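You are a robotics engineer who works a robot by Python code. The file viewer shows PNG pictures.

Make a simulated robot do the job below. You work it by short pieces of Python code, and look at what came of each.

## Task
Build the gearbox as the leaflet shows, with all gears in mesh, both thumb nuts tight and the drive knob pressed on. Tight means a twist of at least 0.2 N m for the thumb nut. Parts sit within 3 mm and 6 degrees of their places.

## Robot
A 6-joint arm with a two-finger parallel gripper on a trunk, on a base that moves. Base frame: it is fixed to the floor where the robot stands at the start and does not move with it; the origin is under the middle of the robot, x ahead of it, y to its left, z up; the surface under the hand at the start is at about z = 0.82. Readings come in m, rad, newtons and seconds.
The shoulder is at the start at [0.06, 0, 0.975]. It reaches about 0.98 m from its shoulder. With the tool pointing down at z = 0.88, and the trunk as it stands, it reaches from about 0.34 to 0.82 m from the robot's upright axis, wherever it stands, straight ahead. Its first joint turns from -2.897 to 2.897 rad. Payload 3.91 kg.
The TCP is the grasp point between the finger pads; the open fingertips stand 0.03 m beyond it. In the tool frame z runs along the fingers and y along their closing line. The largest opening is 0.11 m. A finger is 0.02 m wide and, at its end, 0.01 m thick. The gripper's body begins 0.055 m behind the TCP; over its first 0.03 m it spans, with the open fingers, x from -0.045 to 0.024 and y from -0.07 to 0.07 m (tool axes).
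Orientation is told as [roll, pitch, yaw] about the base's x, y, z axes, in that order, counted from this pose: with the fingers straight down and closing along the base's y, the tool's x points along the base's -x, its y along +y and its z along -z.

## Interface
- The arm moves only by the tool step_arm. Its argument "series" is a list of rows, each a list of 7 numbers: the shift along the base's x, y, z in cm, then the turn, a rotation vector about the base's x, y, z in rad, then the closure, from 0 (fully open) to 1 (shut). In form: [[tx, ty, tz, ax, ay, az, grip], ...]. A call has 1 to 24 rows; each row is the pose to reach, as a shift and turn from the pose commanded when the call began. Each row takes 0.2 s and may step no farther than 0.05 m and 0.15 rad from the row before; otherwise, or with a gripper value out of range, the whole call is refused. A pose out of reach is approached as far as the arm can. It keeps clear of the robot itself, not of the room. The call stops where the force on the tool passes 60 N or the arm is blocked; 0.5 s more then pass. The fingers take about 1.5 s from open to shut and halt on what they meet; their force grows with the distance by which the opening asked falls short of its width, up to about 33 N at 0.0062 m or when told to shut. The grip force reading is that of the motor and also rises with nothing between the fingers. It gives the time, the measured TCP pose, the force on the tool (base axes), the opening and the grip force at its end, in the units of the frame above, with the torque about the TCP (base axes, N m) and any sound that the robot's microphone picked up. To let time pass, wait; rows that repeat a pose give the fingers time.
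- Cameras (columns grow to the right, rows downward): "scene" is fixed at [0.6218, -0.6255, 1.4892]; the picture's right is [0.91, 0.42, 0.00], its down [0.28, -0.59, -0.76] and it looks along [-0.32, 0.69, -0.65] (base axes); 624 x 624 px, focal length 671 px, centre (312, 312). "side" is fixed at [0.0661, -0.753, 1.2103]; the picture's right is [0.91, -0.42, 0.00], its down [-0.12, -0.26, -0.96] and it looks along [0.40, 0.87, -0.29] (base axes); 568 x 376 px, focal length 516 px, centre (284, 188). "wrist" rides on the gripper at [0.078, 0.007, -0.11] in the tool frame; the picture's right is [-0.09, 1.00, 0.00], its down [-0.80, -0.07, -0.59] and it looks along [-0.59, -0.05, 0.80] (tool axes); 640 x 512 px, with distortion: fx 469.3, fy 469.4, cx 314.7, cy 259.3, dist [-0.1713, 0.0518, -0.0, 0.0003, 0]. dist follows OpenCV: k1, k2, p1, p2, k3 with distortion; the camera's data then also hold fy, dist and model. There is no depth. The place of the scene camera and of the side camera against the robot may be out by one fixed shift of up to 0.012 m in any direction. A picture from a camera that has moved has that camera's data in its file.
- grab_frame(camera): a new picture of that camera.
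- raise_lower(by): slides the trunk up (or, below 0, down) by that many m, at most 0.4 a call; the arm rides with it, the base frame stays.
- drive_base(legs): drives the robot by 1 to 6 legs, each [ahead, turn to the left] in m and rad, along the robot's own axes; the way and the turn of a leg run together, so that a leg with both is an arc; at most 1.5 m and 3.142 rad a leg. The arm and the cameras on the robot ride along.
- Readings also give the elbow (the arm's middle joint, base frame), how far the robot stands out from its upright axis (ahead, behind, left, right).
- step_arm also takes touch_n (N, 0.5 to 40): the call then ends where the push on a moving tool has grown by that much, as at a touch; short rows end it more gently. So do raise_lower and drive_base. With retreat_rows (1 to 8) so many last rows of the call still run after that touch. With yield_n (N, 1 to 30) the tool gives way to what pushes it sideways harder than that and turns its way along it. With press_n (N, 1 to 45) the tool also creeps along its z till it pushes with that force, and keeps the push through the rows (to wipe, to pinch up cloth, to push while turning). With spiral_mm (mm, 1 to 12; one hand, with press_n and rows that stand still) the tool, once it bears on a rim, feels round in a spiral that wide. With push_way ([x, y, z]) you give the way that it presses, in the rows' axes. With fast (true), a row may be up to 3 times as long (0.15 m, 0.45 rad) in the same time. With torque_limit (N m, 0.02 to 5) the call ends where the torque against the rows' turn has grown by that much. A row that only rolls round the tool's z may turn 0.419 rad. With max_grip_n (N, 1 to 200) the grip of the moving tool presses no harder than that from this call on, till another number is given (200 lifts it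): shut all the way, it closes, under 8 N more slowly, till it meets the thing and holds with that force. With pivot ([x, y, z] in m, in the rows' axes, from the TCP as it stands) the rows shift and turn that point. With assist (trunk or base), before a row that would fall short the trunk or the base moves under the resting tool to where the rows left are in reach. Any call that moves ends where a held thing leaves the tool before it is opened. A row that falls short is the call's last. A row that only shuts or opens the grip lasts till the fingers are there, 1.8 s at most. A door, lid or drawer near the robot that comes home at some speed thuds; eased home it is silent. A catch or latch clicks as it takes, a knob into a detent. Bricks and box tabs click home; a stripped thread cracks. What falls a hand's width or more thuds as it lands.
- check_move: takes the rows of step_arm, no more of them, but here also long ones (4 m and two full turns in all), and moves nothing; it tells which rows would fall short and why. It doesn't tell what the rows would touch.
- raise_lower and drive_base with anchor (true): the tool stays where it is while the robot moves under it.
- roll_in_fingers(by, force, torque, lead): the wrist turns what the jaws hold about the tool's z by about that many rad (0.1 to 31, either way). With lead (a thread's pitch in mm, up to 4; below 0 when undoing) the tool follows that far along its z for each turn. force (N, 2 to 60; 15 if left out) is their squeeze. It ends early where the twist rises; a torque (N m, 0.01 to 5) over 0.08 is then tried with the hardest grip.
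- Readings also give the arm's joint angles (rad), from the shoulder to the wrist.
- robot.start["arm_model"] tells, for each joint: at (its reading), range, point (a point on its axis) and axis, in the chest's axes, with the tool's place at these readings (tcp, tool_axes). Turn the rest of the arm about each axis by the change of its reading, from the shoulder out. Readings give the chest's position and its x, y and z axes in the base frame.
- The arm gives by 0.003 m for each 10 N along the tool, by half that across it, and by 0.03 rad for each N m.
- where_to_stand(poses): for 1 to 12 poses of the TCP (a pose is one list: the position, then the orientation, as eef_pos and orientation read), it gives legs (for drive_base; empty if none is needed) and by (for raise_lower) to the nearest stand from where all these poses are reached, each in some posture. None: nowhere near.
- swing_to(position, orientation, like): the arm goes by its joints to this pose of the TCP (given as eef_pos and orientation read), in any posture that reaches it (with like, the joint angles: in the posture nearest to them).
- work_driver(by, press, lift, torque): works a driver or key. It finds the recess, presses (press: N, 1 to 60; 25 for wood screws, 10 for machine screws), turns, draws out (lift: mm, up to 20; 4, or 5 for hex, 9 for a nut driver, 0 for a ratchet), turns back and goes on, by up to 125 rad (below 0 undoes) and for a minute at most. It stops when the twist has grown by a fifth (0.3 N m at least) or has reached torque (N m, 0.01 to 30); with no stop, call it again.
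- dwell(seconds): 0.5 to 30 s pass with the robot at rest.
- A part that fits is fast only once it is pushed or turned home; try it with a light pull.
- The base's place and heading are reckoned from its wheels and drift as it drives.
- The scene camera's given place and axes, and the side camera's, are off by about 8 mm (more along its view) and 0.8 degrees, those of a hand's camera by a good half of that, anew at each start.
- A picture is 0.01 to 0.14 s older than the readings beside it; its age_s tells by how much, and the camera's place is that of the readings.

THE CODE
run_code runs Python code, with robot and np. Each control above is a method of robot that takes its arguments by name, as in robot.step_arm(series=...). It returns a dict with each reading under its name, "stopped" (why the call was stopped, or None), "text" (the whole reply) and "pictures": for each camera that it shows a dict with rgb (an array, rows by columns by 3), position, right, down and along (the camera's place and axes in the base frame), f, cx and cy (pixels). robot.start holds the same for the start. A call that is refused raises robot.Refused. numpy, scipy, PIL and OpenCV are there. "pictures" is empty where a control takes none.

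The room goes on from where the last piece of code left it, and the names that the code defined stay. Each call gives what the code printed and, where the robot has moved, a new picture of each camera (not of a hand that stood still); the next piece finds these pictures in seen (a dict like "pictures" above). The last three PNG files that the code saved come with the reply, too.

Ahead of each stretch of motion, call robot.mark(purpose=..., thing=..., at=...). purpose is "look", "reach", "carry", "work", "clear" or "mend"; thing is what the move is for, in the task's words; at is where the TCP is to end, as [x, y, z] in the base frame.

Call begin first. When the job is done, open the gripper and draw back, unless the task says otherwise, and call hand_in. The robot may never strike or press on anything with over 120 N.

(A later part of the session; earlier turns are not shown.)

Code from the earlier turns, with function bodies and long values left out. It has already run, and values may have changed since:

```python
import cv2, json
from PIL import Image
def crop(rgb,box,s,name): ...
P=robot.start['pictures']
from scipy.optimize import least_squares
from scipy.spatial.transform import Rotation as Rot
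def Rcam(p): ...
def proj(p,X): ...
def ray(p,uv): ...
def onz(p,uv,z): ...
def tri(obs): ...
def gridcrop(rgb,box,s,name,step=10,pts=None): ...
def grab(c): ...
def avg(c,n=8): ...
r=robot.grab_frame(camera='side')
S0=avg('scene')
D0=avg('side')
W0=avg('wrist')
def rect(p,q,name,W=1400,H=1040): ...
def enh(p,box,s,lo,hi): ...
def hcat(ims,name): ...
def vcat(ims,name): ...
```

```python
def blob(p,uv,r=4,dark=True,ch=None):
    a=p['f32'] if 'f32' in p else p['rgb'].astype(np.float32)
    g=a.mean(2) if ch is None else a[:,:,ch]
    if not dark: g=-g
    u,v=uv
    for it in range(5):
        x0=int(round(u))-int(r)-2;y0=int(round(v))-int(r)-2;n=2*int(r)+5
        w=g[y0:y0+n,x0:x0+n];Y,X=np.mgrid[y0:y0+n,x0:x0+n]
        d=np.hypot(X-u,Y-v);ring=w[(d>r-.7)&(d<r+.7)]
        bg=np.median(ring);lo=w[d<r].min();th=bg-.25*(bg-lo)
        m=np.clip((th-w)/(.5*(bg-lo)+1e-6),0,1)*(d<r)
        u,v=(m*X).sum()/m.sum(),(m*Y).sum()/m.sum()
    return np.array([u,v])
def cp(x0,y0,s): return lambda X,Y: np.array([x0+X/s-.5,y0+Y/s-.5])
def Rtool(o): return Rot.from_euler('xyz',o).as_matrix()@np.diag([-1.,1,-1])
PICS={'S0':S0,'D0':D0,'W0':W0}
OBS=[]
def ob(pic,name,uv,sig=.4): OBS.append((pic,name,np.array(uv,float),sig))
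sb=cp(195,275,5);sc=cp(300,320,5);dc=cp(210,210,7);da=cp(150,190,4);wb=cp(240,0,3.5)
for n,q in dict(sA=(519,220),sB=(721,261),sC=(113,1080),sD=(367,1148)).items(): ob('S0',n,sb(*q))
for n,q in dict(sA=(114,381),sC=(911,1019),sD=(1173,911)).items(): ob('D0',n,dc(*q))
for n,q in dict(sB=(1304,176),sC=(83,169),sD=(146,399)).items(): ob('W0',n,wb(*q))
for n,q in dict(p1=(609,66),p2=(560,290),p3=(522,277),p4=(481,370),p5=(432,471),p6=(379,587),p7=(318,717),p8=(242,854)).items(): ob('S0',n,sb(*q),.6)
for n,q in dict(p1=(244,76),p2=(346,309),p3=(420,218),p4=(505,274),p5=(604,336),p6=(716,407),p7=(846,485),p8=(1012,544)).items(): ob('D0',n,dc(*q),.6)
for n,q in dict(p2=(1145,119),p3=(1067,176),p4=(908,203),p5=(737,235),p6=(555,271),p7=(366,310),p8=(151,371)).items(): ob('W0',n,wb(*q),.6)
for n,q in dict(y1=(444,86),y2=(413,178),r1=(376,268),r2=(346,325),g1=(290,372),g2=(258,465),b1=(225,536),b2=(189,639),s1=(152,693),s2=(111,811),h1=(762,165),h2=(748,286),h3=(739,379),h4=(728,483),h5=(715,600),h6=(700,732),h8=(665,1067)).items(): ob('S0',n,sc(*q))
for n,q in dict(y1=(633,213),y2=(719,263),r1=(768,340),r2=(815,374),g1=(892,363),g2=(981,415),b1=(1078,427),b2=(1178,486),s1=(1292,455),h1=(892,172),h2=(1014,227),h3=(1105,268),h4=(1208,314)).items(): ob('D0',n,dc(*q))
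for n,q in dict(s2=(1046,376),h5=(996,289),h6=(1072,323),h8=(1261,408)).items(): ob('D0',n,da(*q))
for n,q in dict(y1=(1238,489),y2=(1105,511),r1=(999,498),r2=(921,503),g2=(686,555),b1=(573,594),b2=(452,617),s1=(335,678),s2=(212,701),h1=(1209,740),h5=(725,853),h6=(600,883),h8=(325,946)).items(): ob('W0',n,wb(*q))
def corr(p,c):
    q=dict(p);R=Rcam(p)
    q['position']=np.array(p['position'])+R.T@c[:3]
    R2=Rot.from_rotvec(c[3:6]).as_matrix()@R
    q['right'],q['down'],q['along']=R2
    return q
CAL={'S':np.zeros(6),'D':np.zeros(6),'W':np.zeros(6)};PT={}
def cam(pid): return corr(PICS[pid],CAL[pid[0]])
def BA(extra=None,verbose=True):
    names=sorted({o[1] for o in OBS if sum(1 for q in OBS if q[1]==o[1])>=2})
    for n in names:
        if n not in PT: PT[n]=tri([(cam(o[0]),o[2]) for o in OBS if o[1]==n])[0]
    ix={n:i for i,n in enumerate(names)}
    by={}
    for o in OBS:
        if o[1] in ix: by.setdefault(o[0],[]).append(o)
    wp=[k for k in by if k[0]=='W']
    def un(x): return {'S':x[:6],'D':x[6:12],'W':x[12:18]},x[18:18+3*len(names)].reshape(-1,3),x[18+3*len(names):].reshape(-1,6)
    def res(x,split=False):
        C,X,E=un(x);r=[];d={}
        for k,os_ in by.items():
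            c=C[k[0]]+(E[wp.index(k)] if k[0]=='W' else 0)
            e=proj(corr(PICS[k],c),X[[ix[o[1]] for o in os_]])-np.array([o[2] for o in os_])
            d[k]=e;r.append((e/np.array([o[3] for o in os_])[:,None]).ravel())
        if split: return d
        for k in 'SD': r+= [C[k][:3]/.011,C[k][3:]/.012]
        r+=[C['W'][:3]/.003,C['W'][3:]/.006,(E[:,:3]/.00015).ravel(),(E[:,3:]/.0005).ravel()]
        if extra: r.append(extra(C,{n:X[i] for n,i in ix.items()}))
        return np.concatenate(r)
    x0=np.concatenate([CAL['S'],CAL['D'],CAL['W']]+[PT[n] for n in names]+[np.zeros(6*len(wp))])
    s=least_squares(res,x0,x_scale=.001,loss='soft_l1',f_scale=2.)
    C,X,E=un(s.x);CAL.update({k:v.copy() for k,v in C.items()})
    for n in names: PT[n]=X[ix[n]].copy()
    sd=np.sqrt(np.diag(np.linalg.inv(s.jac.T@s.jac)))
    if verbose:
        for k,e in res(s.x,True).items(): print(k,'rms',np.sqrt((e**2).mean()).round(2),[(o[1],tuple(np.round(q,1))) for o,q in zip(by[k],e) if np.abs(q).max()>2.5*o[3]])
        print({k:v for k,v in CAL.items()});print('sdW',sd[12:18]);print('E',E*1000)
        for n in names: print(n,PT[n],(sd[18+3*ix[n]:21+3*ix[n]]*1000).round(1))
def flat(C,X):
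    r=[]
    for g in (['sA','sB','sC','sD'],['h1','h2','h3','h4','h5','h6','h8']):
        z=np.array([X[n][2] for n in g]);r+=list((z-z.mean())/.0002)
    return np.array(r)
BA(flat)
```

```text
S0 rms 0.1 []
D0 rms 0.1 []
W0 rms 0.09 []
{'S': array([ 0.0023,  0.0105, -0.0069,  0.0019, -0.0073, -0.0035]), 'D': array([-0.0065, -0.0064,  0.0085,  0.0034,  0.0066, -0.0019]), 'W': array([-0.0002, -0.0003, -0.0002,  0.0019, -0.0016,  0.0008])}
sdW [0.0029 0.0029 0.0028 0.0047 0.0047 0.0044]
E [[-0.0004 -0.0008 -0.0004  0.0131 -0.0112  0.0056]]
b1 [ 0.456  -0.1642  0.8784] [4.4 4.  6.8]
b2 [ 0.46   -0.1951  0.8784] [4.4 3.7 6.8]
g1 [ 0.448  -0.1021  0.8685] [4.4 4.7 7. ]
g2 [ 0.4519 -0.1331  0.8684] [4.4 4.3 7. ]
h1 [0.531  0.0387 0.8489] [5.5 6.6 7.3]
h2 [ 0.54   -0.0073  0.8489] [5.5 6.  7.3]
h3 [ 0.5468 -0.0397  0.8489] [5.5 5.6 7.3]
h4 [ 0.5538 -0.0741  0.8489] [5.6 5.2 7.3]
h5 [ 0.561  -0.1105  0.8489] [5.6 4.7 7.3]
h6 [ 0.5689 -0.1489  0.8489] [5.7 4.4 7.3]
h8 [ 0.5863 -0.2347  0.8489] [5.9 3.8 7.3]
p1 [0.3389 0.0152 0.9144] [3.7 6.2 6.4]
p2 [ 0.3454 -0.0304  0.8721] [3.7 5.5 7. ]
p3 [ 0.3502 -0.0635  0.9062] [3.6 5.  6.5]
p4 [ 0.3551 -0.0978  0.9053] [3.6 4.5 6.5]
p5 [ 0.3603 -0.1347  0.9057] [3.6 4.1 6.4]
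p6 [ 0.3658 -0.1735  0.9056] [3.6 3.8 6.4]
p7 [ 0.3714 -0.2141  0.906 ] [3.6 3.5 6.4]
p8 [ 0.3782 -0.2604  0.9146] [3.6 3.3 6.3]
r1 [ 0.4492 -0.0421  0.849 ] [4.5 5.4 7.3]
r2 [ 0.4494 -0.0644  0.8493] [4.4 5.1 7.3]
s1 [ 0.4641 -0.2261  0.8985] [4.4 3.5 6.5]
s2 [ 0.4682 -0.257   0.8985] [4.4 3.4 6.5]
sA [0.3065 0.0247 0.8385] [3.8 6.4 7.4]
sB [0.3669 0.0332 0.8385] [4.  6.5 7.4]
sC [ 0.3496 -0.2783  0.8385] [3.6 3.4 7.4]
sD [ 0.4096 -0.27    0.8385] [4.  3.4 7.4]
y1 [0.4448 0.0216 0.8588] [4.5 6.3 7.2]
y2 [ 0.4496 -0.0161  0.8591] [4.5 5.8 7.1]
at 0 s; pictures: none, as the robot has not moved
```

```python
from scipy.interpolate import PchipInterpolator
ST={'r':robot.start,'grip':0.}
def pos(): return np.array(ST['r']['eef_pos'],float)
def ori(): return np.array(ST['r']['orientation'],float)
def Ryaw(y): return Rot.from_euler('z',y)
def g_of(w): return float(np.clip(1-w/.11,0,1))
def show(r,tag=''):
    print(tag,'t',r['time_s'],'pos',r['eef_pos'],'ori',r['orientation'],'F',r['contact_force'],'M',r['moment'],'w',r['width'],'gf',r['gripper_force'],'| stop:',r['stopped'])
    known=('time_s','eef_pos','orientation','contact_force','moment','width','gripper_force','joint angles','elbow','trunk travel','robot x','stands out','chest')
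    ex=[l for l in r['text'].split('\n') if l.strip() and not l.startswith(known)]
    if ex: print('   ',ex)
def step(rows,tag='',**kw):
    r=robot.step_arm(series=[[float(v) for v in q] for q in rows],**kw);ST['r']=r;ST['grip']=float(rows[-1][6]);show(r,tag);return r
def row(p,R,g):
    return list((np.array(p)-pos())*100)+list((R*Rot.from_euler('xyz',ori()).inv()).as_rotvec())+[g]
print(robot.where_to_stand(poses=[[0.339,0.015,0.88,0,0,-1.43],[0.345,-0.03,0.88,0,0,-1.43],[0.355,-0.098,0.86,0,0,-1.43],[0.339,0.015,1.0,0,0,-1.43],[0.29,0.26,0.87,0,0,-1.0],[0.378,-0.26,0.88,0,0,-1.43],[0.56,-0.1,0.86,0,0,-1.43]])['text'])
for p in ([0.339,0.015,0.90],[0.339,0.015,0.95],[0.339,0.015,1.01],[0.345,-0.03,0.90],[0.345,-0.03,1.0],[0.35,-0.063,0.875],[0.355,-0.098,0.865],[0.355,-0.098,0.97],[0.29,0.26,0.87],[0.29,0.15,0.86]):
    print(p,robot.check_move(series=[row([0.45,-0.1,1.0],Ryaw(-1.43),0),row(p,Ryaw(-1.43),0)])['text'])
```

```text
legs: []
by: 0.0
[0.339, 0.015, 0.9] every row is in reach
[0.339, 0.015, 0.95] every row is in reach
[0.339, 0.015, 1.01] every row is in reach
[0.345, -0.03, 0.9] every row is in reach
[0.345, -0.03, 1.0] every row is in reach
[0.35, -0.063, 0.875] every row is in reach
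[0.355, -0.098, 0.865] every row is in reach
[0.355, -0.098, 0.97] every row is in reach
[0.29, 0.26, 0.87] every row is in reach
[0.29, 0.15, 0.86] would fall short: row 2 (row 2: joint 3 at its end (1 is at the shoulder); short by 0.025 m and 0.0 rad; the last pose is in reach with the trunk moved by -0.05 m; with assist the robot looks for a place from which the rows are in reach)
at 0 s; pictures: scene, wrist, side
```

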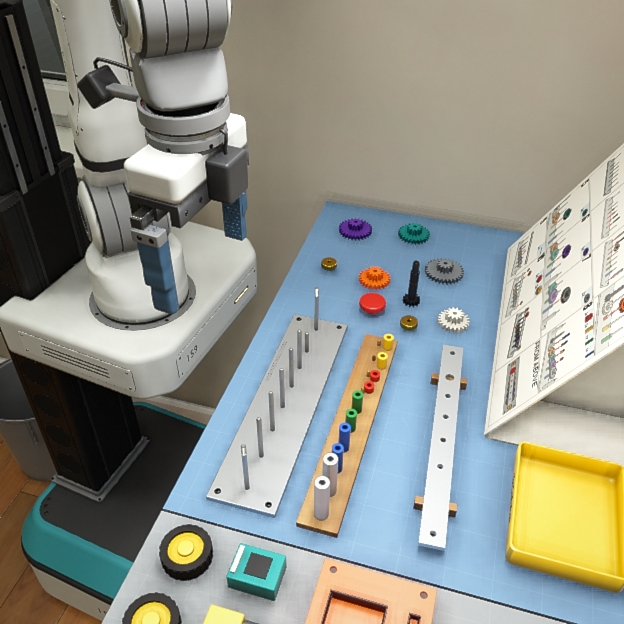

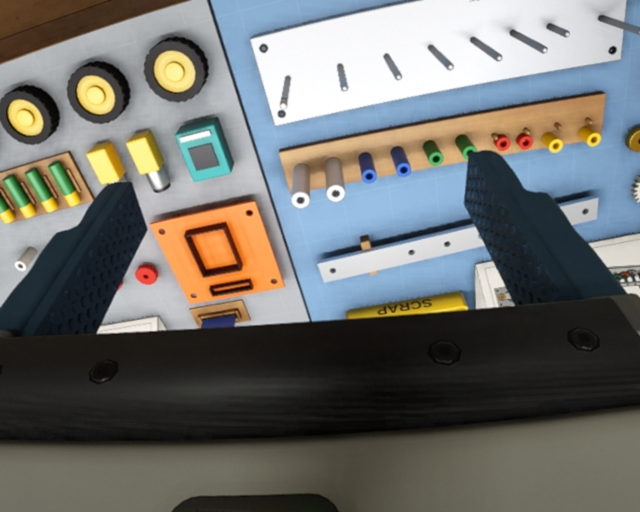

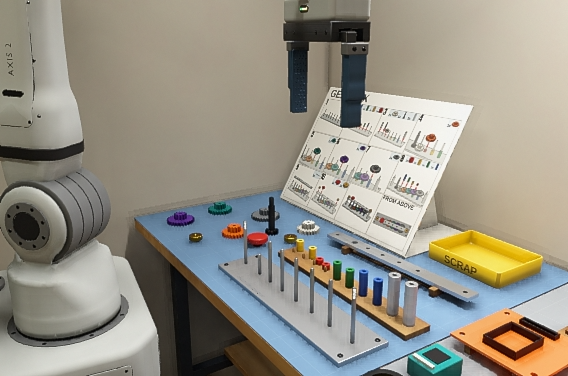

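```python
cS=cam('S0');cD=cam('D0')
print('table edge',onz(cS,(165,510),.83),onz(cS,(327,202),.83))
for z in (.72,.76,.8): print('chest front',onz(cS,(178,365),z),onz(cS,(257,262),z))
for n,a,b in [('purple',(355,221.5),(180,212.5)),('teal',(414,226),(220,203)),('nutA',(328.6,261.2),(195,234.3)),('nutB',(408.7,320.3),(289.6,235.5)),('knob',(372,301),(258,236)),('white',(454.5,313),(308,221.5)),('shaft',(416,262),(271,197)),('orange',(374.6,270.5),(233.6,224.5)),('grey',(445,262.8),(265,208.5)),('leafBL',(508,247.5),(279.7,197)),('leafBR',(485,435),(405,257.5))]:
    X,e=tri([(cS,a),(cD,b)]);print(n,X,e)
```

```text
table edge [ 0.3061 -0.3197  0.83  ] [0.2104 0.3491 0.83  ]
chest front [ 0.1211 -0.0361  0.72  ] [0.1055 0.2601 0.72  ]
chest front [ 0.1476 -0.0674  0.76  ] [0.1329 0.2133 0.76  ]
chest front [ 0.1741 -0.0987  0.8   ] [0.1602 0.1666 0.8   ]
purple [0.2921 0.2815 0.8499] [array([0., 0.]), array([-0.,  0.])]
teal [0.3888 0.3107 0.8489] [array([0.1, 0.5]), array([-0.3, -0.3])]
nutA [0.2926 0.167  0.8424] [array([-0.,  0.]), array([-0.,  0.])]
nutB [0.4546 0.0853 0.8417] [array([-0. , -0.2]), array([0.1, 0.1])]
knob [0.3937 0.0957 0.848 ] [array([0.1, 0.3]), array([-0.2, -0.1])]
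white [0.5119 0.1202 0.849 ] [array([-0. , -0.2]), array([0.1, 0.2])]
shaft [0.4408 0.1413 0.9043] [array([-0. , -0.1]), array([0. , 0.1])]
orange [0.371  0.1665 0.8495] [array([-0.1, -0.2]), array([0.1, 0.2])]
grey [0.4654 0.233  0.8483] [array([0. , 0.1]), array([-0.1, -0. ])]
leafBL [0.5461 0.3368 0.8338] [array([0.1, 0.7]), array([-0.3, -0.4])]
leafBR [ 0.6054 -0.0695  0.832 ] [array([0.1, 1. ]), array([-0.5, -0.5])]
at 0 s; pictures: none, as the robot has not moved
```

```python
YAW=np.radians(-82.0)
def snap(pid,n=4):
    p=avg('wrist',n);p['tcp']=pos();p['ori']=ori();p['w']=ST['r']['width'];PICS[pid]=p;return p
W0['tcp']=np.array(robot.start['eef_pos']);W0['ori']=np.array(robot.start['orientation']);W0['w']=.1099
def ease(n):
    t=np.arange(1,n+1)/n
    return .35*t+.65*(3*t**2-2*t**3)
def path(wps,yaw=None,g=None,vmax=.035,gspan=(0,1),yspan=(0,1),nmin=3,rad=.03,R1=None):
    """polyline from here through wps, corners rounded; yaw and grip blend on the way"""
    Pp=[pos()]+[np.array(w,float) for w in wps];pts=[Pp[0]]
    for i in range(1,len(Pp)-1):
        a,b,c=Pp[i-1:i+2];la,lc=np.linalg.norm(b-a),np.linalg.norm(c-b)
        r_=rad[i-1] if hasattr(rad,'__len__') else rad
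        ra=min(r_,la*(1 if i==1 else .5));rc=min(r_,lc*(1 if i==len(Pp)-2 else .5))
        A=b+(a-b)/la*ra;C=b+(c-b)/lc*rc
        for t in np.linspace(0,1,12): pts.append((1-t)**2*A+2*t*(1-t)*b+t*t*C)
    pts.append(Pp[-1]);pts=np.array(pts)
    s=np.r_[0,np.cumsum(np.linalg.norm(np.diff(pts,axis=0),axis=1)+1e-9)]
    R0=Rot.from_euler('xyz',ori())
    if R1 is None: R1=Ryaw(yaw if yaw is not None else ST.get('yaw',ori()[2]))
    if yaw is not None: ST['yaw']=yaw
    rv=(R1*R0.inv()).as_rotvec();g0=ST['grip'];g1=g0 if g is None else g
    n=int(max(nmin,np.ceil(s[-1]*1.33/vmax),np.ceil(np.linalg.norm(rv)*1.33/.14/(yspan[1]-yspan[0]))));n=min(n,24)
    rows=[]
    for e in ease(n):
        p=np.array([np.interp(e*s[-1],s,pts[:,k]) for k in range(3)])
        fy=np.clip((e-yspan[0])/(yspan[1]-yspan[0]),0,1);fg=np.clip((e-gspan[0])/(gspan[1]-gspan[0]),0,1)
        rows.append(list((p-Pp[0])*100)+list(rv*fy)+[g0+(g1-g0)*fg])
    return rows
robot.mark(purpose='reach',thing='blue spacer',at=[0.456,-0.164,0.89])
r=robot.raise_lower(by=-0.08);ST['r']=r;show(r);print(r['joint angles'],r['chest position'])
snap('W1')
step(path([[0.42,-0.18,1.02]],yaw=np.radians(-45),g=g_of(.07)))
snap('W2')
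for k in('W1','W2'):
    c=cam(k);ns=[n for n in PT];uv=proj(c,[PT[n] for n in ns])
    gridcrop(PICS[k]['rgb'],(0,0,640,340),2.2,k+'.png',20,uv)
```

```text
t 1.5 pos [0.3488, -0.234, 1.0687] ori [0.001, 0.0, -0.001] F [-0.1, -0.7, 0.6] M [-0.01, 0.01, 0.02] w 0.1099 gf 0.2 | stop: None
[0.682, -0.096, 0.0, 1.831, 0.0, 1.407, -0.682] [-0.0004, -0.0006, 0.894]
 t 3.7 pos [0.4177, -0.1793, 1.0192] ori [-0.003, 0.002, -0.783] F [0.0, -0.4, -0.4] M [0.0, -0.01, 0.01] w 0.0697 gf 0.0 | stop: None
    ["joints allow a turn about the tool's z of: [2.618, -3.316]"]
at 4 s; pictures: scene, wrist, side, W1.png, W2.png
```

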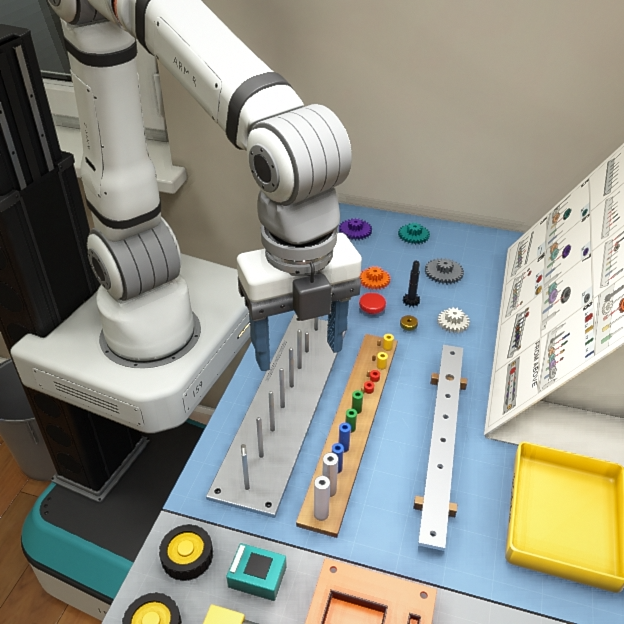

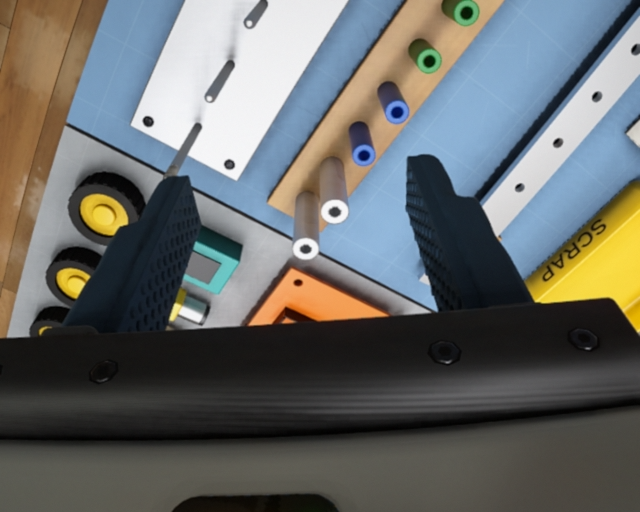

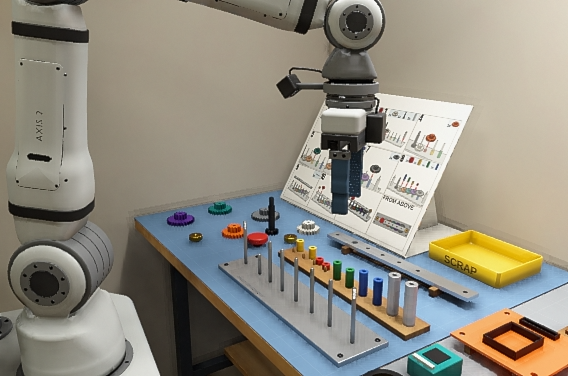

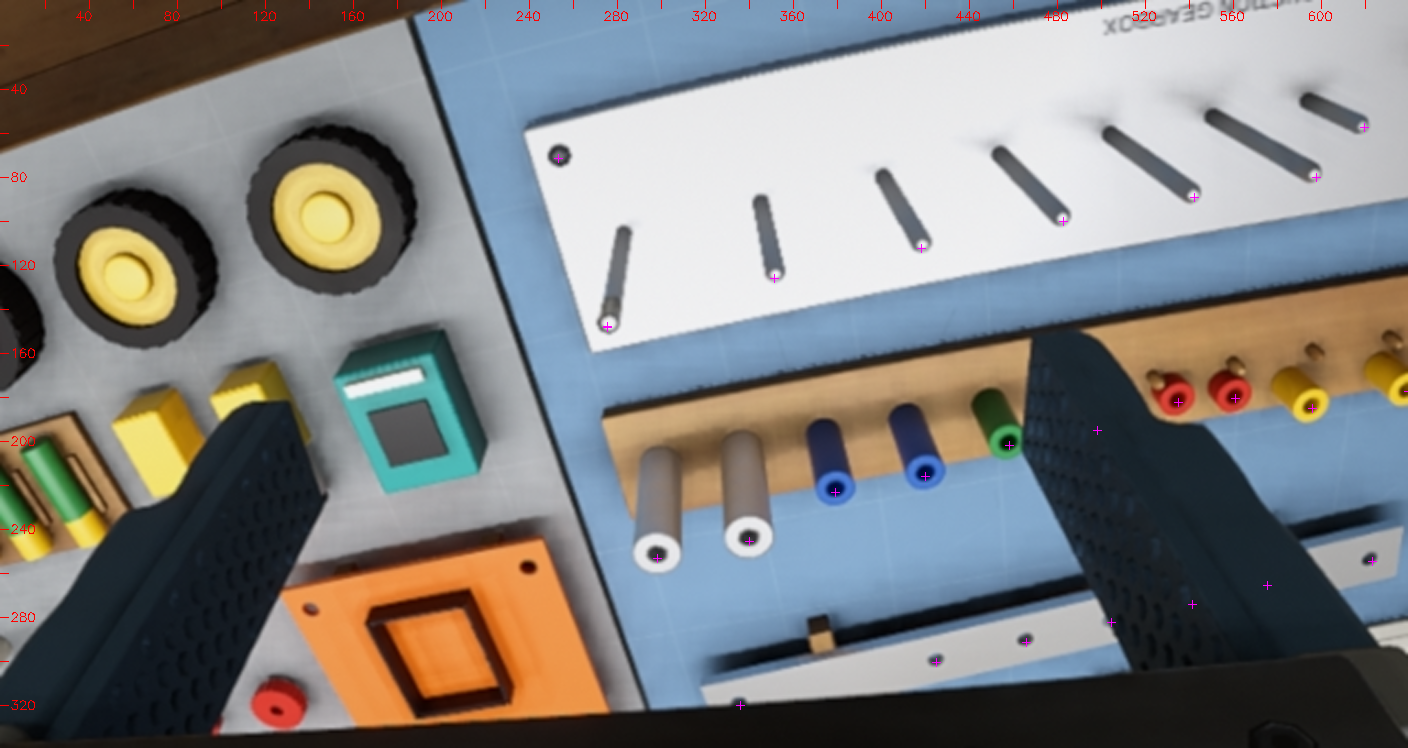

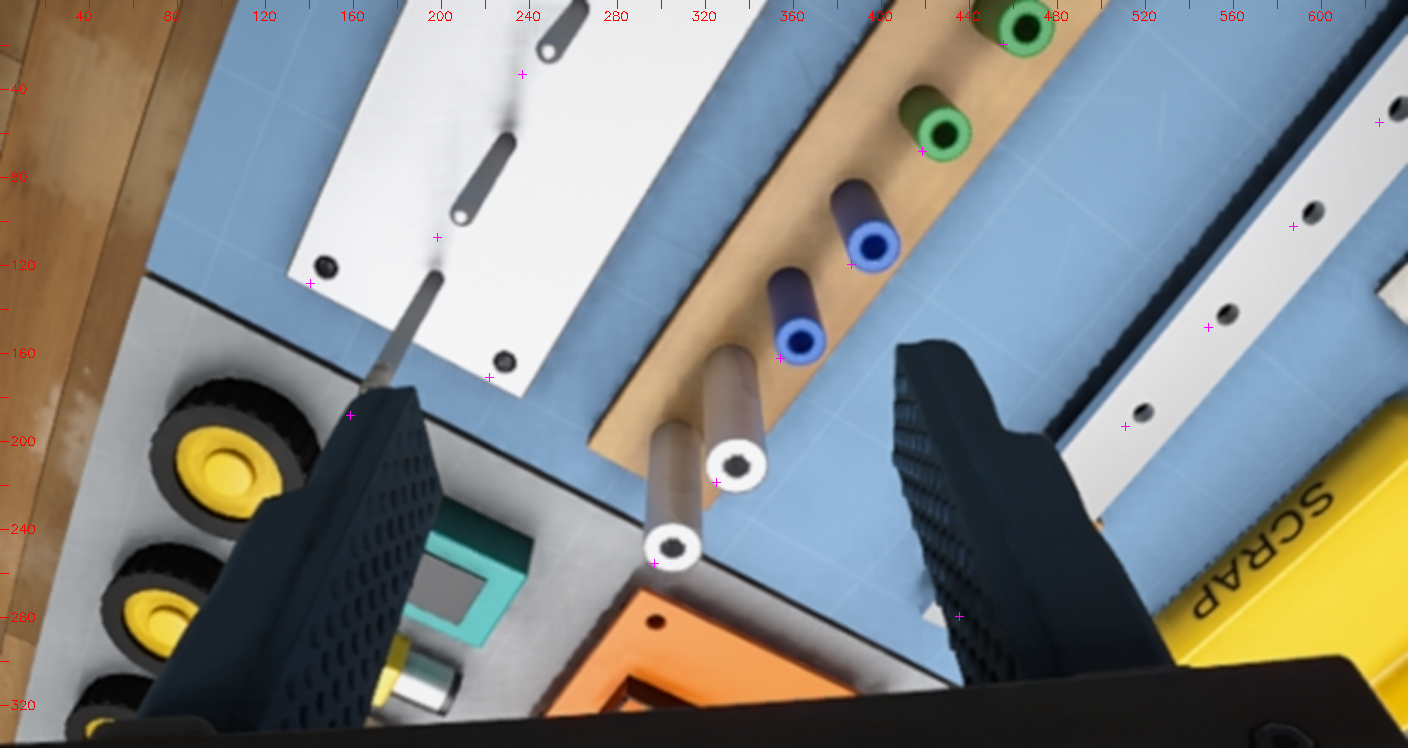

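```python
AM=robot.start['arm_model']
def fk(r):
    q=np.array(r['joint angles'])-np.array(AM['at']);R=np.eye(3);t=np.zeros(3)
    for i in range(7):
        a=np.array(AM['axis'][i],float)
        if np.linalg.norm(a)<.5: continue
        Ri=Rot.from_rotvec(a/np.linalg.norm(a)*q[i]).as_matrix();p=np.array(AM['point'][i])
        t=t+R@(p-Ri@p);R=R@Ri
    T=R@np.array(AM['tool_axes']).T
    return R@np.array(AM['tcp'])+t,Rot.from_matrix(T@np.diag([-1.,1,-1])).as_euler('xyz')
print(fk(robot.start),fk(r),fk(ST['r']),ST['r']['chest position'],ST['r']['robot x, y, heading'])
for k in('W0','W1','W2'):
    p=PICS[k];R=Rtool(p['ori']);print(k,R.T@(p['position']-p['tcp']),(Rcam(p)@R).round(4).tolist())
w2=cp(0,0,2.2)
def ob_blob(pid,n,uv,r,dark=True,sig=.3):
    q=blob(PICS[pid],uv,r,dark);ob(pid,n,q,sig);return np.round(q-uv,1)
for n,q,rr in [('sC',(559,155),7),('s2',(657,553),7),('s1',(749,537),7),('b2',(835,488),6),('b1',(925,472),6),('g2',(1007,441),6),('h6',(936,660),6),('h5',(1025,639),6),('h1',(1369,559),6)]: print(n,ob_blob('W1',n,w2(*q),rr),end=' ')
for n,q,rr in [('sC',(326,267),8),('sD',(504,362),8),('s2',(672,548),9),('s1',(736,466),9),('b2',(800,342),9),('b1',(874,247),9),('g2',(944,135),9),('g1',(1025,28),9),('h6',(1143,413),7),('h5',(1228,314),7),('h4',(1313,212),7)]: print(n,ob_blob('W2',n,w2(*q),rr),end=' ')
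gridcrop(PICS['W1']['rgb'],(260,30,640,200),3.6,'a.png',10)
gridcrop(PICS['W2']['rgb'],(130,0,290,180),6,'b.png',10)
```

```text
(array([ 0.3472, -0.2342,  0.1726]), array([-0.0003, -0.0006, -0.    ])) (array([ 0.3476, -0.2335,  0.1737]), array([ 0.0003,  0.0002, -0.    ])) (array([ 0.4183, -0.1796,  0.1246]), array([-0.0028, -0.0006, -0.7832])) [-0.0005, -0.0006, 0.894] [-0.0007, -0.002, -0.0]
W0 [ 0.0789  0.0067 -0.1097] [[-0.086, 0.9963, 0.0011], [-0.802, -0.0686, -0.5934], [-0.5911, -0.0519, 0.8048]]
W1 [ 0.0803  0.007  -0.1096] [[-0.0882, 0.9961, 0.0025], [-0.8015, -0.0695, -0.5941], [-0.5915, -0.0544, 0.8044]]
W2 [ 0.0765  0.0063 -0.1099] [[-0.0884, 0.9961, 0.0003], [-0.7992, -0.0708, -0.5969], [-0.5946, -0.053, 0.8024]]
sC [0.3 0.2] s2 [0.1 0.5] s1 [-0.   0.3] b2 [0.2 0.3] b1 [0.1 0.4] g2 [0.6 0.7] h6 [0.  0.1] h5 [0.2 0.3] h1 [0.2 0. ] sC [0.1 0.2] sD [0.4 0. ] s2 [0.3 0.2] s1 [0.3 0.3] b2 [0.4 0.2] b1 [-0.   0.2] g2 [0.3 0.1] g1 [0.8 0.3] h6 [-0.  -0.1] h5 [-0.2  0.2] h4 [-0.1  0.4]
at 4 s; pictures: a.png, b.png
```

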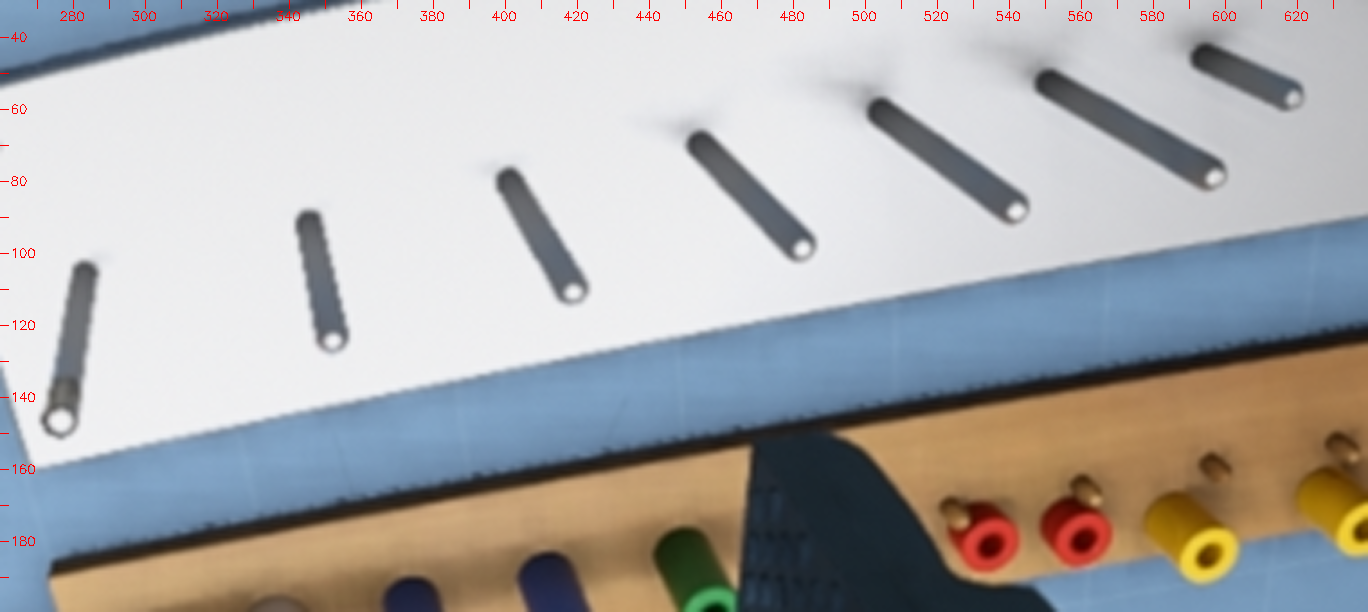

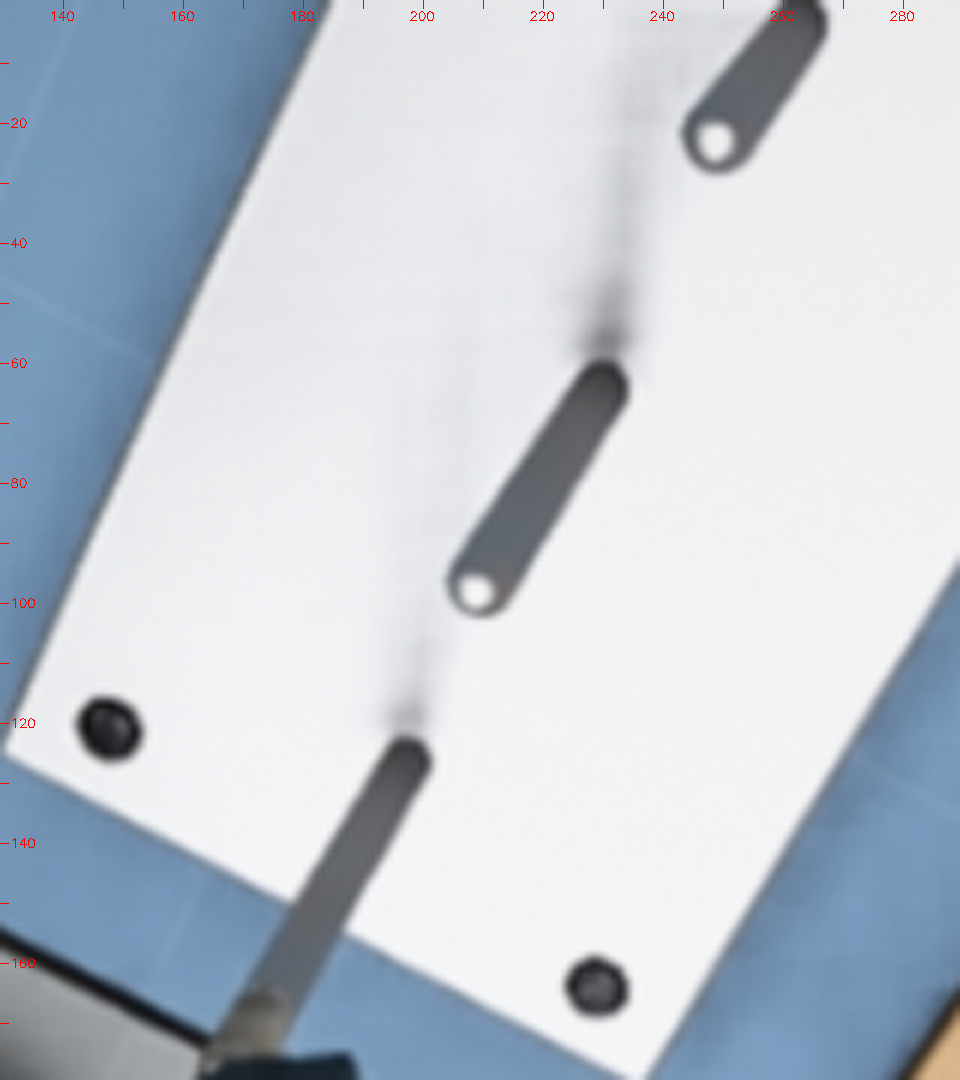

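```python
wa=cp(260,30,3.6);wb2=cp(130,0,6)
for n,q in dict(p8=(60,420),p7=(333,341),p6=(573,292),p5=(802,248),p4=(1016,211),p3=(1214,177),p2=(1293,98),r2=(990,543),r1=(1083,538),y2=(1208,555)).items(): ob('W1',n,wa(*q),.4)
for n,q in dict(p6=(715,142),p7=(476,592)).items(): ob('W2',n,wb2(*q),.4)
FL=np.diag([-1.,1,-1])
M_p0=np.array([.078,.007,-.11]);
Mr=np.array([[-0.0872,0.9962,0.0],[-0.8013,-0.0701,-0.5941],[-0.5918,-0.0518,0.8044]]);U,_,Vt=np.linalg.svd(Mr);M_R0=U@Vt
CH=np.array([0,0,.895])
# commanded pose track
CMD={'p':np.array([0.3472,-0.234,1.0676])+np.array([0.42,-0.18,1.02])-np.array([0.3488,-0.234,1.0687]),
     'R':Ryaw(np.radians(-45))*Rot.from_euler('xyz',[0.001,0,-0.001]).inv()}
def camtool(p):
    Rt=Rcam(p).T@M_R0;U,_,Vt=np.linalg.svd(Rt);Rt=U@Vt
    return np.array(p['position'])-Rt@M_p0,Rot.from_matrix(Rt@FL).as_euler('xyz')
def settool(p,rd,cmdp,cmdR,ch=CH):
    f=fk(rd);c=camtool(p)
    A=np.array([f[0]+ch,rd['eef_pos'],c[0],cmdp]);B=np.array([f[1],rd['orientation'],c[1],cmdR.as_euler('xyz')])
    p['all']=(A,B);wp_=np.array([.3,.15,.15,.4]);wo=np.array([.45,.2,.15,.2])
    p['Tp']=wp_@A;p['TR']=Rtool(wo@B);p['cmd']=np.array(cmdp)
    return A,B
print(*settool(W0,robot.start,[0.3472,-0.234,1.1476],Ryaw(0),np.array([0,0,.975])),sep='\n')
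print(*settool(PICS['W1'],r,[0.3472,-0.234,1.0676],Ryaw(0)),sep='\n')
print(*settool(PICS['W2'],ST['r'],CMD['p'],CMD['R']),sep='\n')
def wcam(p,c,e=np.zeros(6)):
    """wrist camera from tool pose p, mount correction c (tool axes / camera axes), pose error e (base axes)"""
    Rt=Rot.from_rotvec(e[3:]).as_matrix()@p['TR'];q={k:p[k] for k in('f','fy','cx','cy','dist')}
    q['position']=p['Tp']+e[:3]+Rt@(M_p0+c[:3])
    q['right'],q['down'],q['along']=Rot.from_rotvec(c[3:]).as_matrix()@M_R0@Rt.T
    return q
EE={}
def cam(pid): return wcam(PICS[pid],CAL['W'],EE.get(pid,np.zeros(6))) if pid[0]=='W' else corr(PICS[pid],CAL[pid[0]])
TOBS=[] # (tool point, uv, sigma): things fixed to the tool
def toolcam(c=None):
    return wcam(dict(W0,Tp=np.zeros(3),TR=np.eye(3)),CAL['W'] if c is None else c)
def BA(extra=None,verbose=True,shown=None):
    cnt={}
    for o in OBS: cnt[o[1]]=cnt.get(o[1],0)+1
    names=sorted(n for n in cnt if cnt[n]>=2)
    for n in names:
        if n not in PT: PT[n]=tri([(cam(o[0]),o[2]) for o in OBS if o[1]==n])[0]
    ix={n:i for i,n in enumerate(names)};by={}
    for o in OBS:
        if o[1] in ix: by.setdefault(o[0],[]).append(o)
    wp=[k for k in by if k[0]=='W']
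    pre={k:([ix[o[1]] for o in v],np.array([o[2] for o in v]),np.array([o[3] for o in v])[:,None]) for k,v in by.items()}
    def un(x): return {'S':x[:6],'D':x[6:12],'W':x[12:18]},x[18:18+3*len(names)].reshape(-1,3),x[18+3*len(names):].reshape(-1,6)
    def res(x,split=False):
        C,X,E=un(x);r=[];d={}
        for k,(ii,uv,sg) in pre.items():
            c=wcam(PICS[k],C['W'],E[wp.index(k)]) if k[0]=='W' else corr(PICS[k],C[k[0]])
            e=proj(c,X[ii])-uv;d[k]=e;r.append((e/sg).ravel())
        if split: return d
        for k in 'SD': r+= [C[k][:3]/.012,C[k][3:]/.014]
        r+=[C['W'][:3]/.004,C['W'][3:]/.008,(E[:,:3]/.0004).ravel(),(E[:,3:]/.0012).ravel()]
        if TOBS: r.append(((proj(toolcam(C['W']),[t[0] for t in TOBS])-[t[1] for t in TOBS])/np.array([t[2] for t in TOBS])[:,None]).ravel())
        if extra: r.append(extra(C,{n:X[i] for n,i in ix.items()}))
        return np.concatenate(r)
    x0=np.concatenate([CAL['S'],CAL['D'],CAL['W']]+[PT[n] for n in names]+[EE.get(k,np.zeros(6)) for k in wp])
    s=least_squares(res,x0,x_scale=.001,loss='soft_l1',f_scale=2.5)
    C,X,E=un(s.x);CAL.update({k:v.copy() for k,v in C.items()})
    for n in names: PT[n]=X[ix[n]].copy()
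    for k,e in zip(wp,E): EE[k]=e.copy()
    sd=np.sqrt(np.diag(np.linalg.inv(s.jac.T@s.jac)))
    if verbose:
        for k,e in res(s.x,True).items(): print(k,'rms',np.sqrt((e**2).mean()).round(2),(EE[k]*1000).round(1) if k in EE else '',[(o[1],np.round(q,1).tolist()) for o,q in zip(by[k],e) if np.abs(q).max()>2.5*o[3]])
        print('W',CAL['W'],'sd',sd[12:18])
        if TOBS: print('tool res',(proj(toolcam(),[t[0] for t in TOBS])-[t[1] for t in TOBS]).round(1).tolist())
        for n in (shown or names): print(n,PT[n],(sd[18+3*ix[n]:21+3*ix[n]]*1000).round(1))
CAL['W'][:]=0
BA(flat,shown=['p1','p4','p7','p8','b1','b2','g1','sC','h1'])
vcat([enh(W0,(90,130,560,260),2.8,0,140),enh(PICS['W2'],(90,130,560,260),2.8,0,140)],'a.png')
```

```text
[[ 0.3472 -0.2342  1.1476]
 [ 0.3483 -0.234   1.1476]
 [ 0.3473 -0.2343  1.1472]
 [ 0.3472 -0.234   1.1476]]
[[-0.0003 -0.0006 -0.    ]
 [ 0.001   0.     -0.001 ]
 [ 0.      0.001   0.0002]
 [ 0.      0.      0.    ]]
[[ 0.3476 -0.2335  1.0687]
 [ 0.3488 -0.234   1.0687]
 [ 0.3464 -0.2343  1.0683]
 [ 0.3472 -0.234   1.0676]]
[[ 0.0003  0.0002 -0.    ]
 [ 0.001   0.     -0.001 ]
 [-0.0015  0.0003 -0.002 ]
 [ 0.      0.      0.    ]]
[[ 0.4183 -0.1796  1.0196]
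 [ 0.4177 -0.1793  1.0192]
 [ 0.4184 -0.1812  1.0193]
 [ 0.4184 -0.18    1.0189]]
[[-0.0028 -0.0006 -0.7832]
 [-0.003   0.002  -0.783 ]
 [-0.0036 -0.0015 -0.7842]
 [-0.001   0.     -0.7844]]
S0 rms 0.1  []
D0 rms 0.12  []
W0 rms 0.14 [-0.2  0.2 -0.1  0.3  0.  -0.1] []
W1 rms 0.09 [ 0.2 -0.1  0.2 -0.  -0.   0.1] []
W2 rms 0.05 [-0.  -0.1 -0.1 -0.2  0.   0.1] []
W [-0.0037  0.0021  0.0003  0.0053 -0.0075 -0.0009] sd [0.0016 0.0015 0.0037 0.0027 0.0041 0.0049]
p1 [0.3458 0.0255 0.9082] [2.2 2.6 4.2]
p4 [ 0.3624 -0.0903  0.899 ] [1.5 1.5 4.1]
p7 [ 0.379  -0.2088  0.8994] [1.  1.  4.1]
p8 [ 0.3858 -0.2562  0.9083] [0.9 0.9 4.1]
b1 [ 0.4655 -0.1577  0.8719] [1.1 1.1 4.2]
b2 [ 0.4695 -0.1893  0.872 ] [1.  1.  4.1]
g1 [ 0.4574 -0.0944  0.862 ] [1.4 1.4 4.2]
sC [ 0.3571 -0.2741  0.8305] [1.  1.  4.2]
h1 [0.5424 0.0501 0.8424] [2.2 2.3 4.3]
at 4 s; pictures: a.png
```

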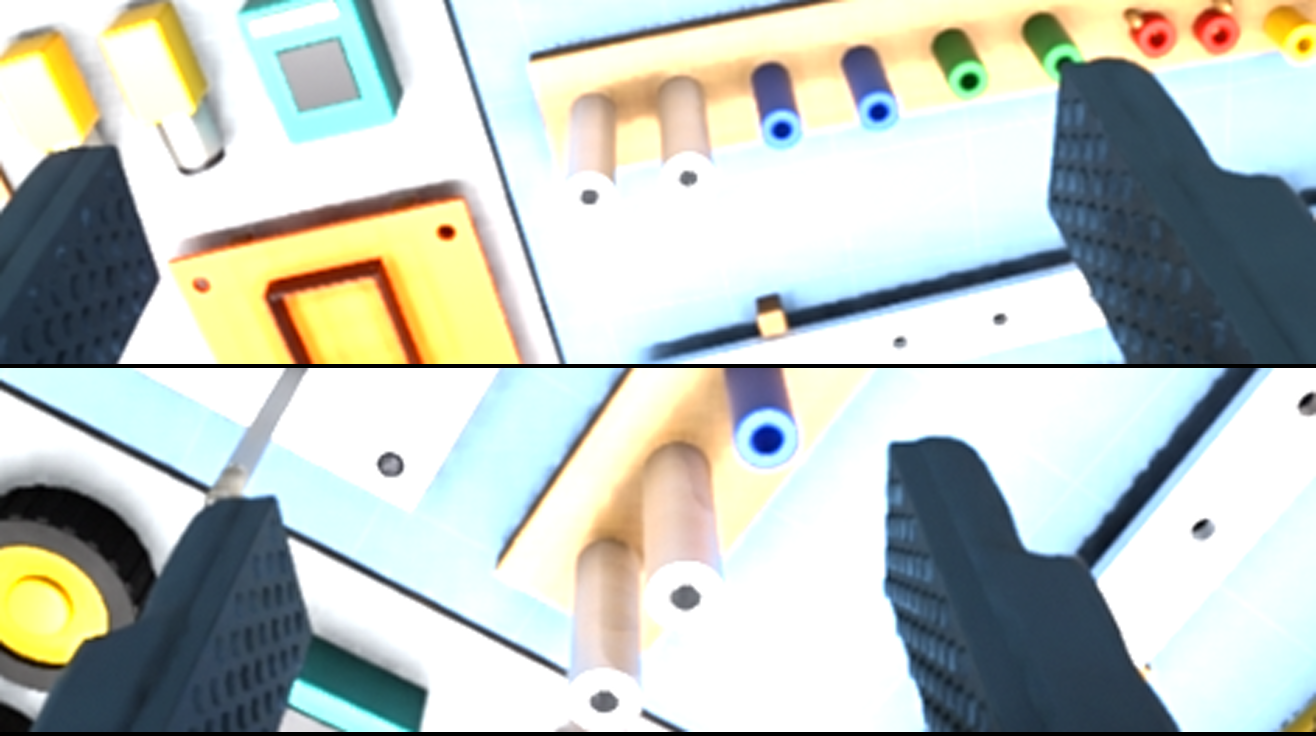

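```python
fc=cp(90,130,2.8)
FO=[((.01,-.055,.03),fc(118,147)),((-.01,-.055,.03),fc(160,278)),((.01,.055,.03),fc(1062,63)),((-.01,.055,.03),fc(1050,203)),
    ((.01,-.03485,.03),fc(275,129)),((-.01,-.03485,.03),fc(311,262)),((.01,.03485,.03),fc(890,75)),((-.01,.03485,.03),fc(885,217))]
print((proj(toolcam(),[t[0] for t in FO])-[t[1] for t in FO]).round(1))
for t in FO: print(t[0],onz(toolcam(),t[1],.03))
TOBS[:]=[(np.array(a),b,1.0) for a,b in FO]
BA(flat,shown=['p1','p4','p7','p8','b1','b2','g1','sC','h1'])
for t in FO: print(t[0],onz(toolcam(),t[1],.03))
```

```text
[[ 6.4 -5. ]
 [ 7.3 -2.1]
 [ 0.3 -1.9]
 [-1.   1.2]
 [ 7.8 -4.5]
 [ 7.5 -1. ]
 [ 0.5 -2.5]
 [ 0.8  0. ]]
(0.01, -0.055, 0.03) [ 0.0084 -0.0578  0.03  ]
(-0.01, -0.055, 0.03) [-0.0106 -0.058   0.03  ]
(0.01, 0.055, 0.03) [0.0093 0.055  0.03  ]
(-0.01, 0.055, 0.03) [-0.0095  0.0553  0.03  ]
(0.01, -0.03485, 0.03) [ 0.0087 -0.0378  0.03  ]
(-0.01, -0.03485, 0.03) [-0.0102 -0.0376  0.03  ]
(0.01, 0.03485, 0.03) [0.0091 0.0347 0.03  ]
(-0.01, 0.03485, 0.03) [-0.01    0.0346  0.03  ]
S0 rms 0.1  []
D0 rms 0.12  []
W0 rms 0.14 [-0.1  0.1 -0.2  0.   0.1 -0.1] []
W1 rms 0.09 [ 0.2 -0.2  0.2 -0.2  0.   0. ] []
W2 rms 0.05 [-0.1  0.2 -0.   0.1 -0.1  0. ] []
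W [-0.0049  0.0039  0.0041  0.0059 -0.0029 -0.0056] sd [0.0004 0.0004 0.0004 0.0024 0.0026 0.0027]
tool res [[-1.2, -2.1], [0.9, 1.6], [0.3, -1.6], [-0.7, 2.8], [1.1, -2.0], [1.9, 2.4], [-1.2, -1.8], [-0.4, 2.0]]
p1 [0.3487 0.0256 0.9051] [1.1 1.9 1.6]
p4 [ 0.3646 -0.0899  0.896 ] [0.7 0.8 1.4]
p7 [ 0.3804 -0.2082  0.8964] [0.5 0.5 1.1]
p8 [ 0.3868 -0.2556  0.9052] [0.6 0.5 1.2]
b1 [ 0.467  -0.1579  0.869 ] [0.7 0.5 1.3]
b2 [ 0.4708 -0.1894  0.869 ] [0.7 0.5 1.3]
g1 [ 0.4593 -0.0947  0.859 ] [0.8 0.6 1.4]
sC [ 0.3582 -0.2733  0.8276] [0.6 0.6 1.3]
h1 [0.5449 0.0488 0.8395] [1.3 1.3 1.6]
(0.01, -0.055, 0.03) [ 0.0092 -0.0548  0.03  ]
(-0.01, -0.055, 0.03) [-0.0093 -0.0551  0.03  ]
(0.01, 0.055, 0.03) [0.0094 0.0549 0.03  ]
(-0.01, 0.055, 0.03) [-0.0089  0.0551  0.03  ]
(0.01, -0.03485, 0.03) [ 0.0093 -0.0354  0.03  ]
(-0.01, -0.03485, 0.03) [-0.009  -0.0353  0.03  ]
(0.01, 0.03485, 0.03) [0.0094 0.0352 0.03  ]
(-0.01, 0.03485, 0.03) [-0.0092  0.035   0.03  ]
at 4 s; pictures: none, as the robot has not moved
```

```python
TOBS[:]=[(np.array([np.sign(a[0])*.0092,a[1],a[2]]),b,1.0) for a,b in FO]
def pos(): return CMD['p'].copy()
def ori(): return CMD['R'].as_euler('xyz')
def meas(r=None):
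    r=r or ST['r'];f=fk(r);ch=np.array([0,0,CH[2]])
    return .6*(f[0]+ch)+.4*np.array(r['eef_pos']),Rot.from_matrix(Rot.concatenate([Rot.from_euler('xyz',f[1]),Rot.from_euler('xyz',r['orientation'])]).mean([.7,.3]).as_matrix())
def resync():
    CMD['p'],CMD['R']=meas()
def step(rows,tag='',**kw):
    r=robot.step_arm(series=[[float(v) for v in q] for q in rows],**kw);ST['r']=r;ST['grip']=float(rows[-1][6])
    CMD['p']=CMD['p']+np.array(rows[-1][:3])/100;CMD['R']=Rot.from_rotvec(rows[-1][3:6])*CMD['R']
    show(r,tag);m,mR=meas()
    print('    meas',m,'meas-cmd mm',((m-CMD['p'])*1000).round(1),'mrad',((mR*CMD['R'].inv()).as_rotvec()*1000).round(1),'chest z',r['chest position'][2])
    if r['stopped'] or 'press_n' in kw or 'yield_n' in kw: resync();print('    resynced')
    return r
def show(r,tag=''):
    print(tag,'t',r['time_s'],'F',r['contact_force'],'M',r['moment'],'w',r['width'],'gf',r['gripper_force'],'| stop:',r['stopped'])
    known=('time_s','eef_pos','orientation','contact_force','moment','width','gripper_force','joint angles','elbow','trunk travel','robot x','stands out','chest','joints allow')
    ex=[l for l in r['text'].split('\n') if l.strip() and not l.startswith(known)]
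    if ex: print('   ',ex)
def snap(pid,n=4):
    p=avg('wrist',n);p['w']=ST['r']['width'];settool(p,ST['r'],CMD['p'],CMD['R']);PICS[pid]=p;EE.pop(pid,None);return p
def overlay(pid,name,box=(0,0,640,340),s=2.2,extra=[]):
    c=cam(pid);X=np.array([PT[n] for n in PT]+list(extra));ok=((X-c['position'])@c['along'])>.03
    gridcrop(PICS[pid]['rgb'],box,s,name,10 if s>3 else 20,proj(c,X[ok]))
step(path([[*PT['b1'][:2],0.975],[*PT['b1'][:2],0.92]],yaw=YAW,g=g_of(.028),rad=.05,yspan=(0,.85),gspan=(0,.7)))
snap('W3');overlay('W3','a.png')
```

```text
t 5.6 F [-0.1, 0.3, -0.1] M [0.01, 0.03, 0.0] w 0.0285 gf 0.1 | stop: None
    meas [ 0.4667 -0.1589  0.9217] meas-cmd mm [-0.3 -1.1  1.7] mrad [1.5 4.4 3.1] chest z 0.894
at 6 s; pictures: scene, wrist, side, a.png
```

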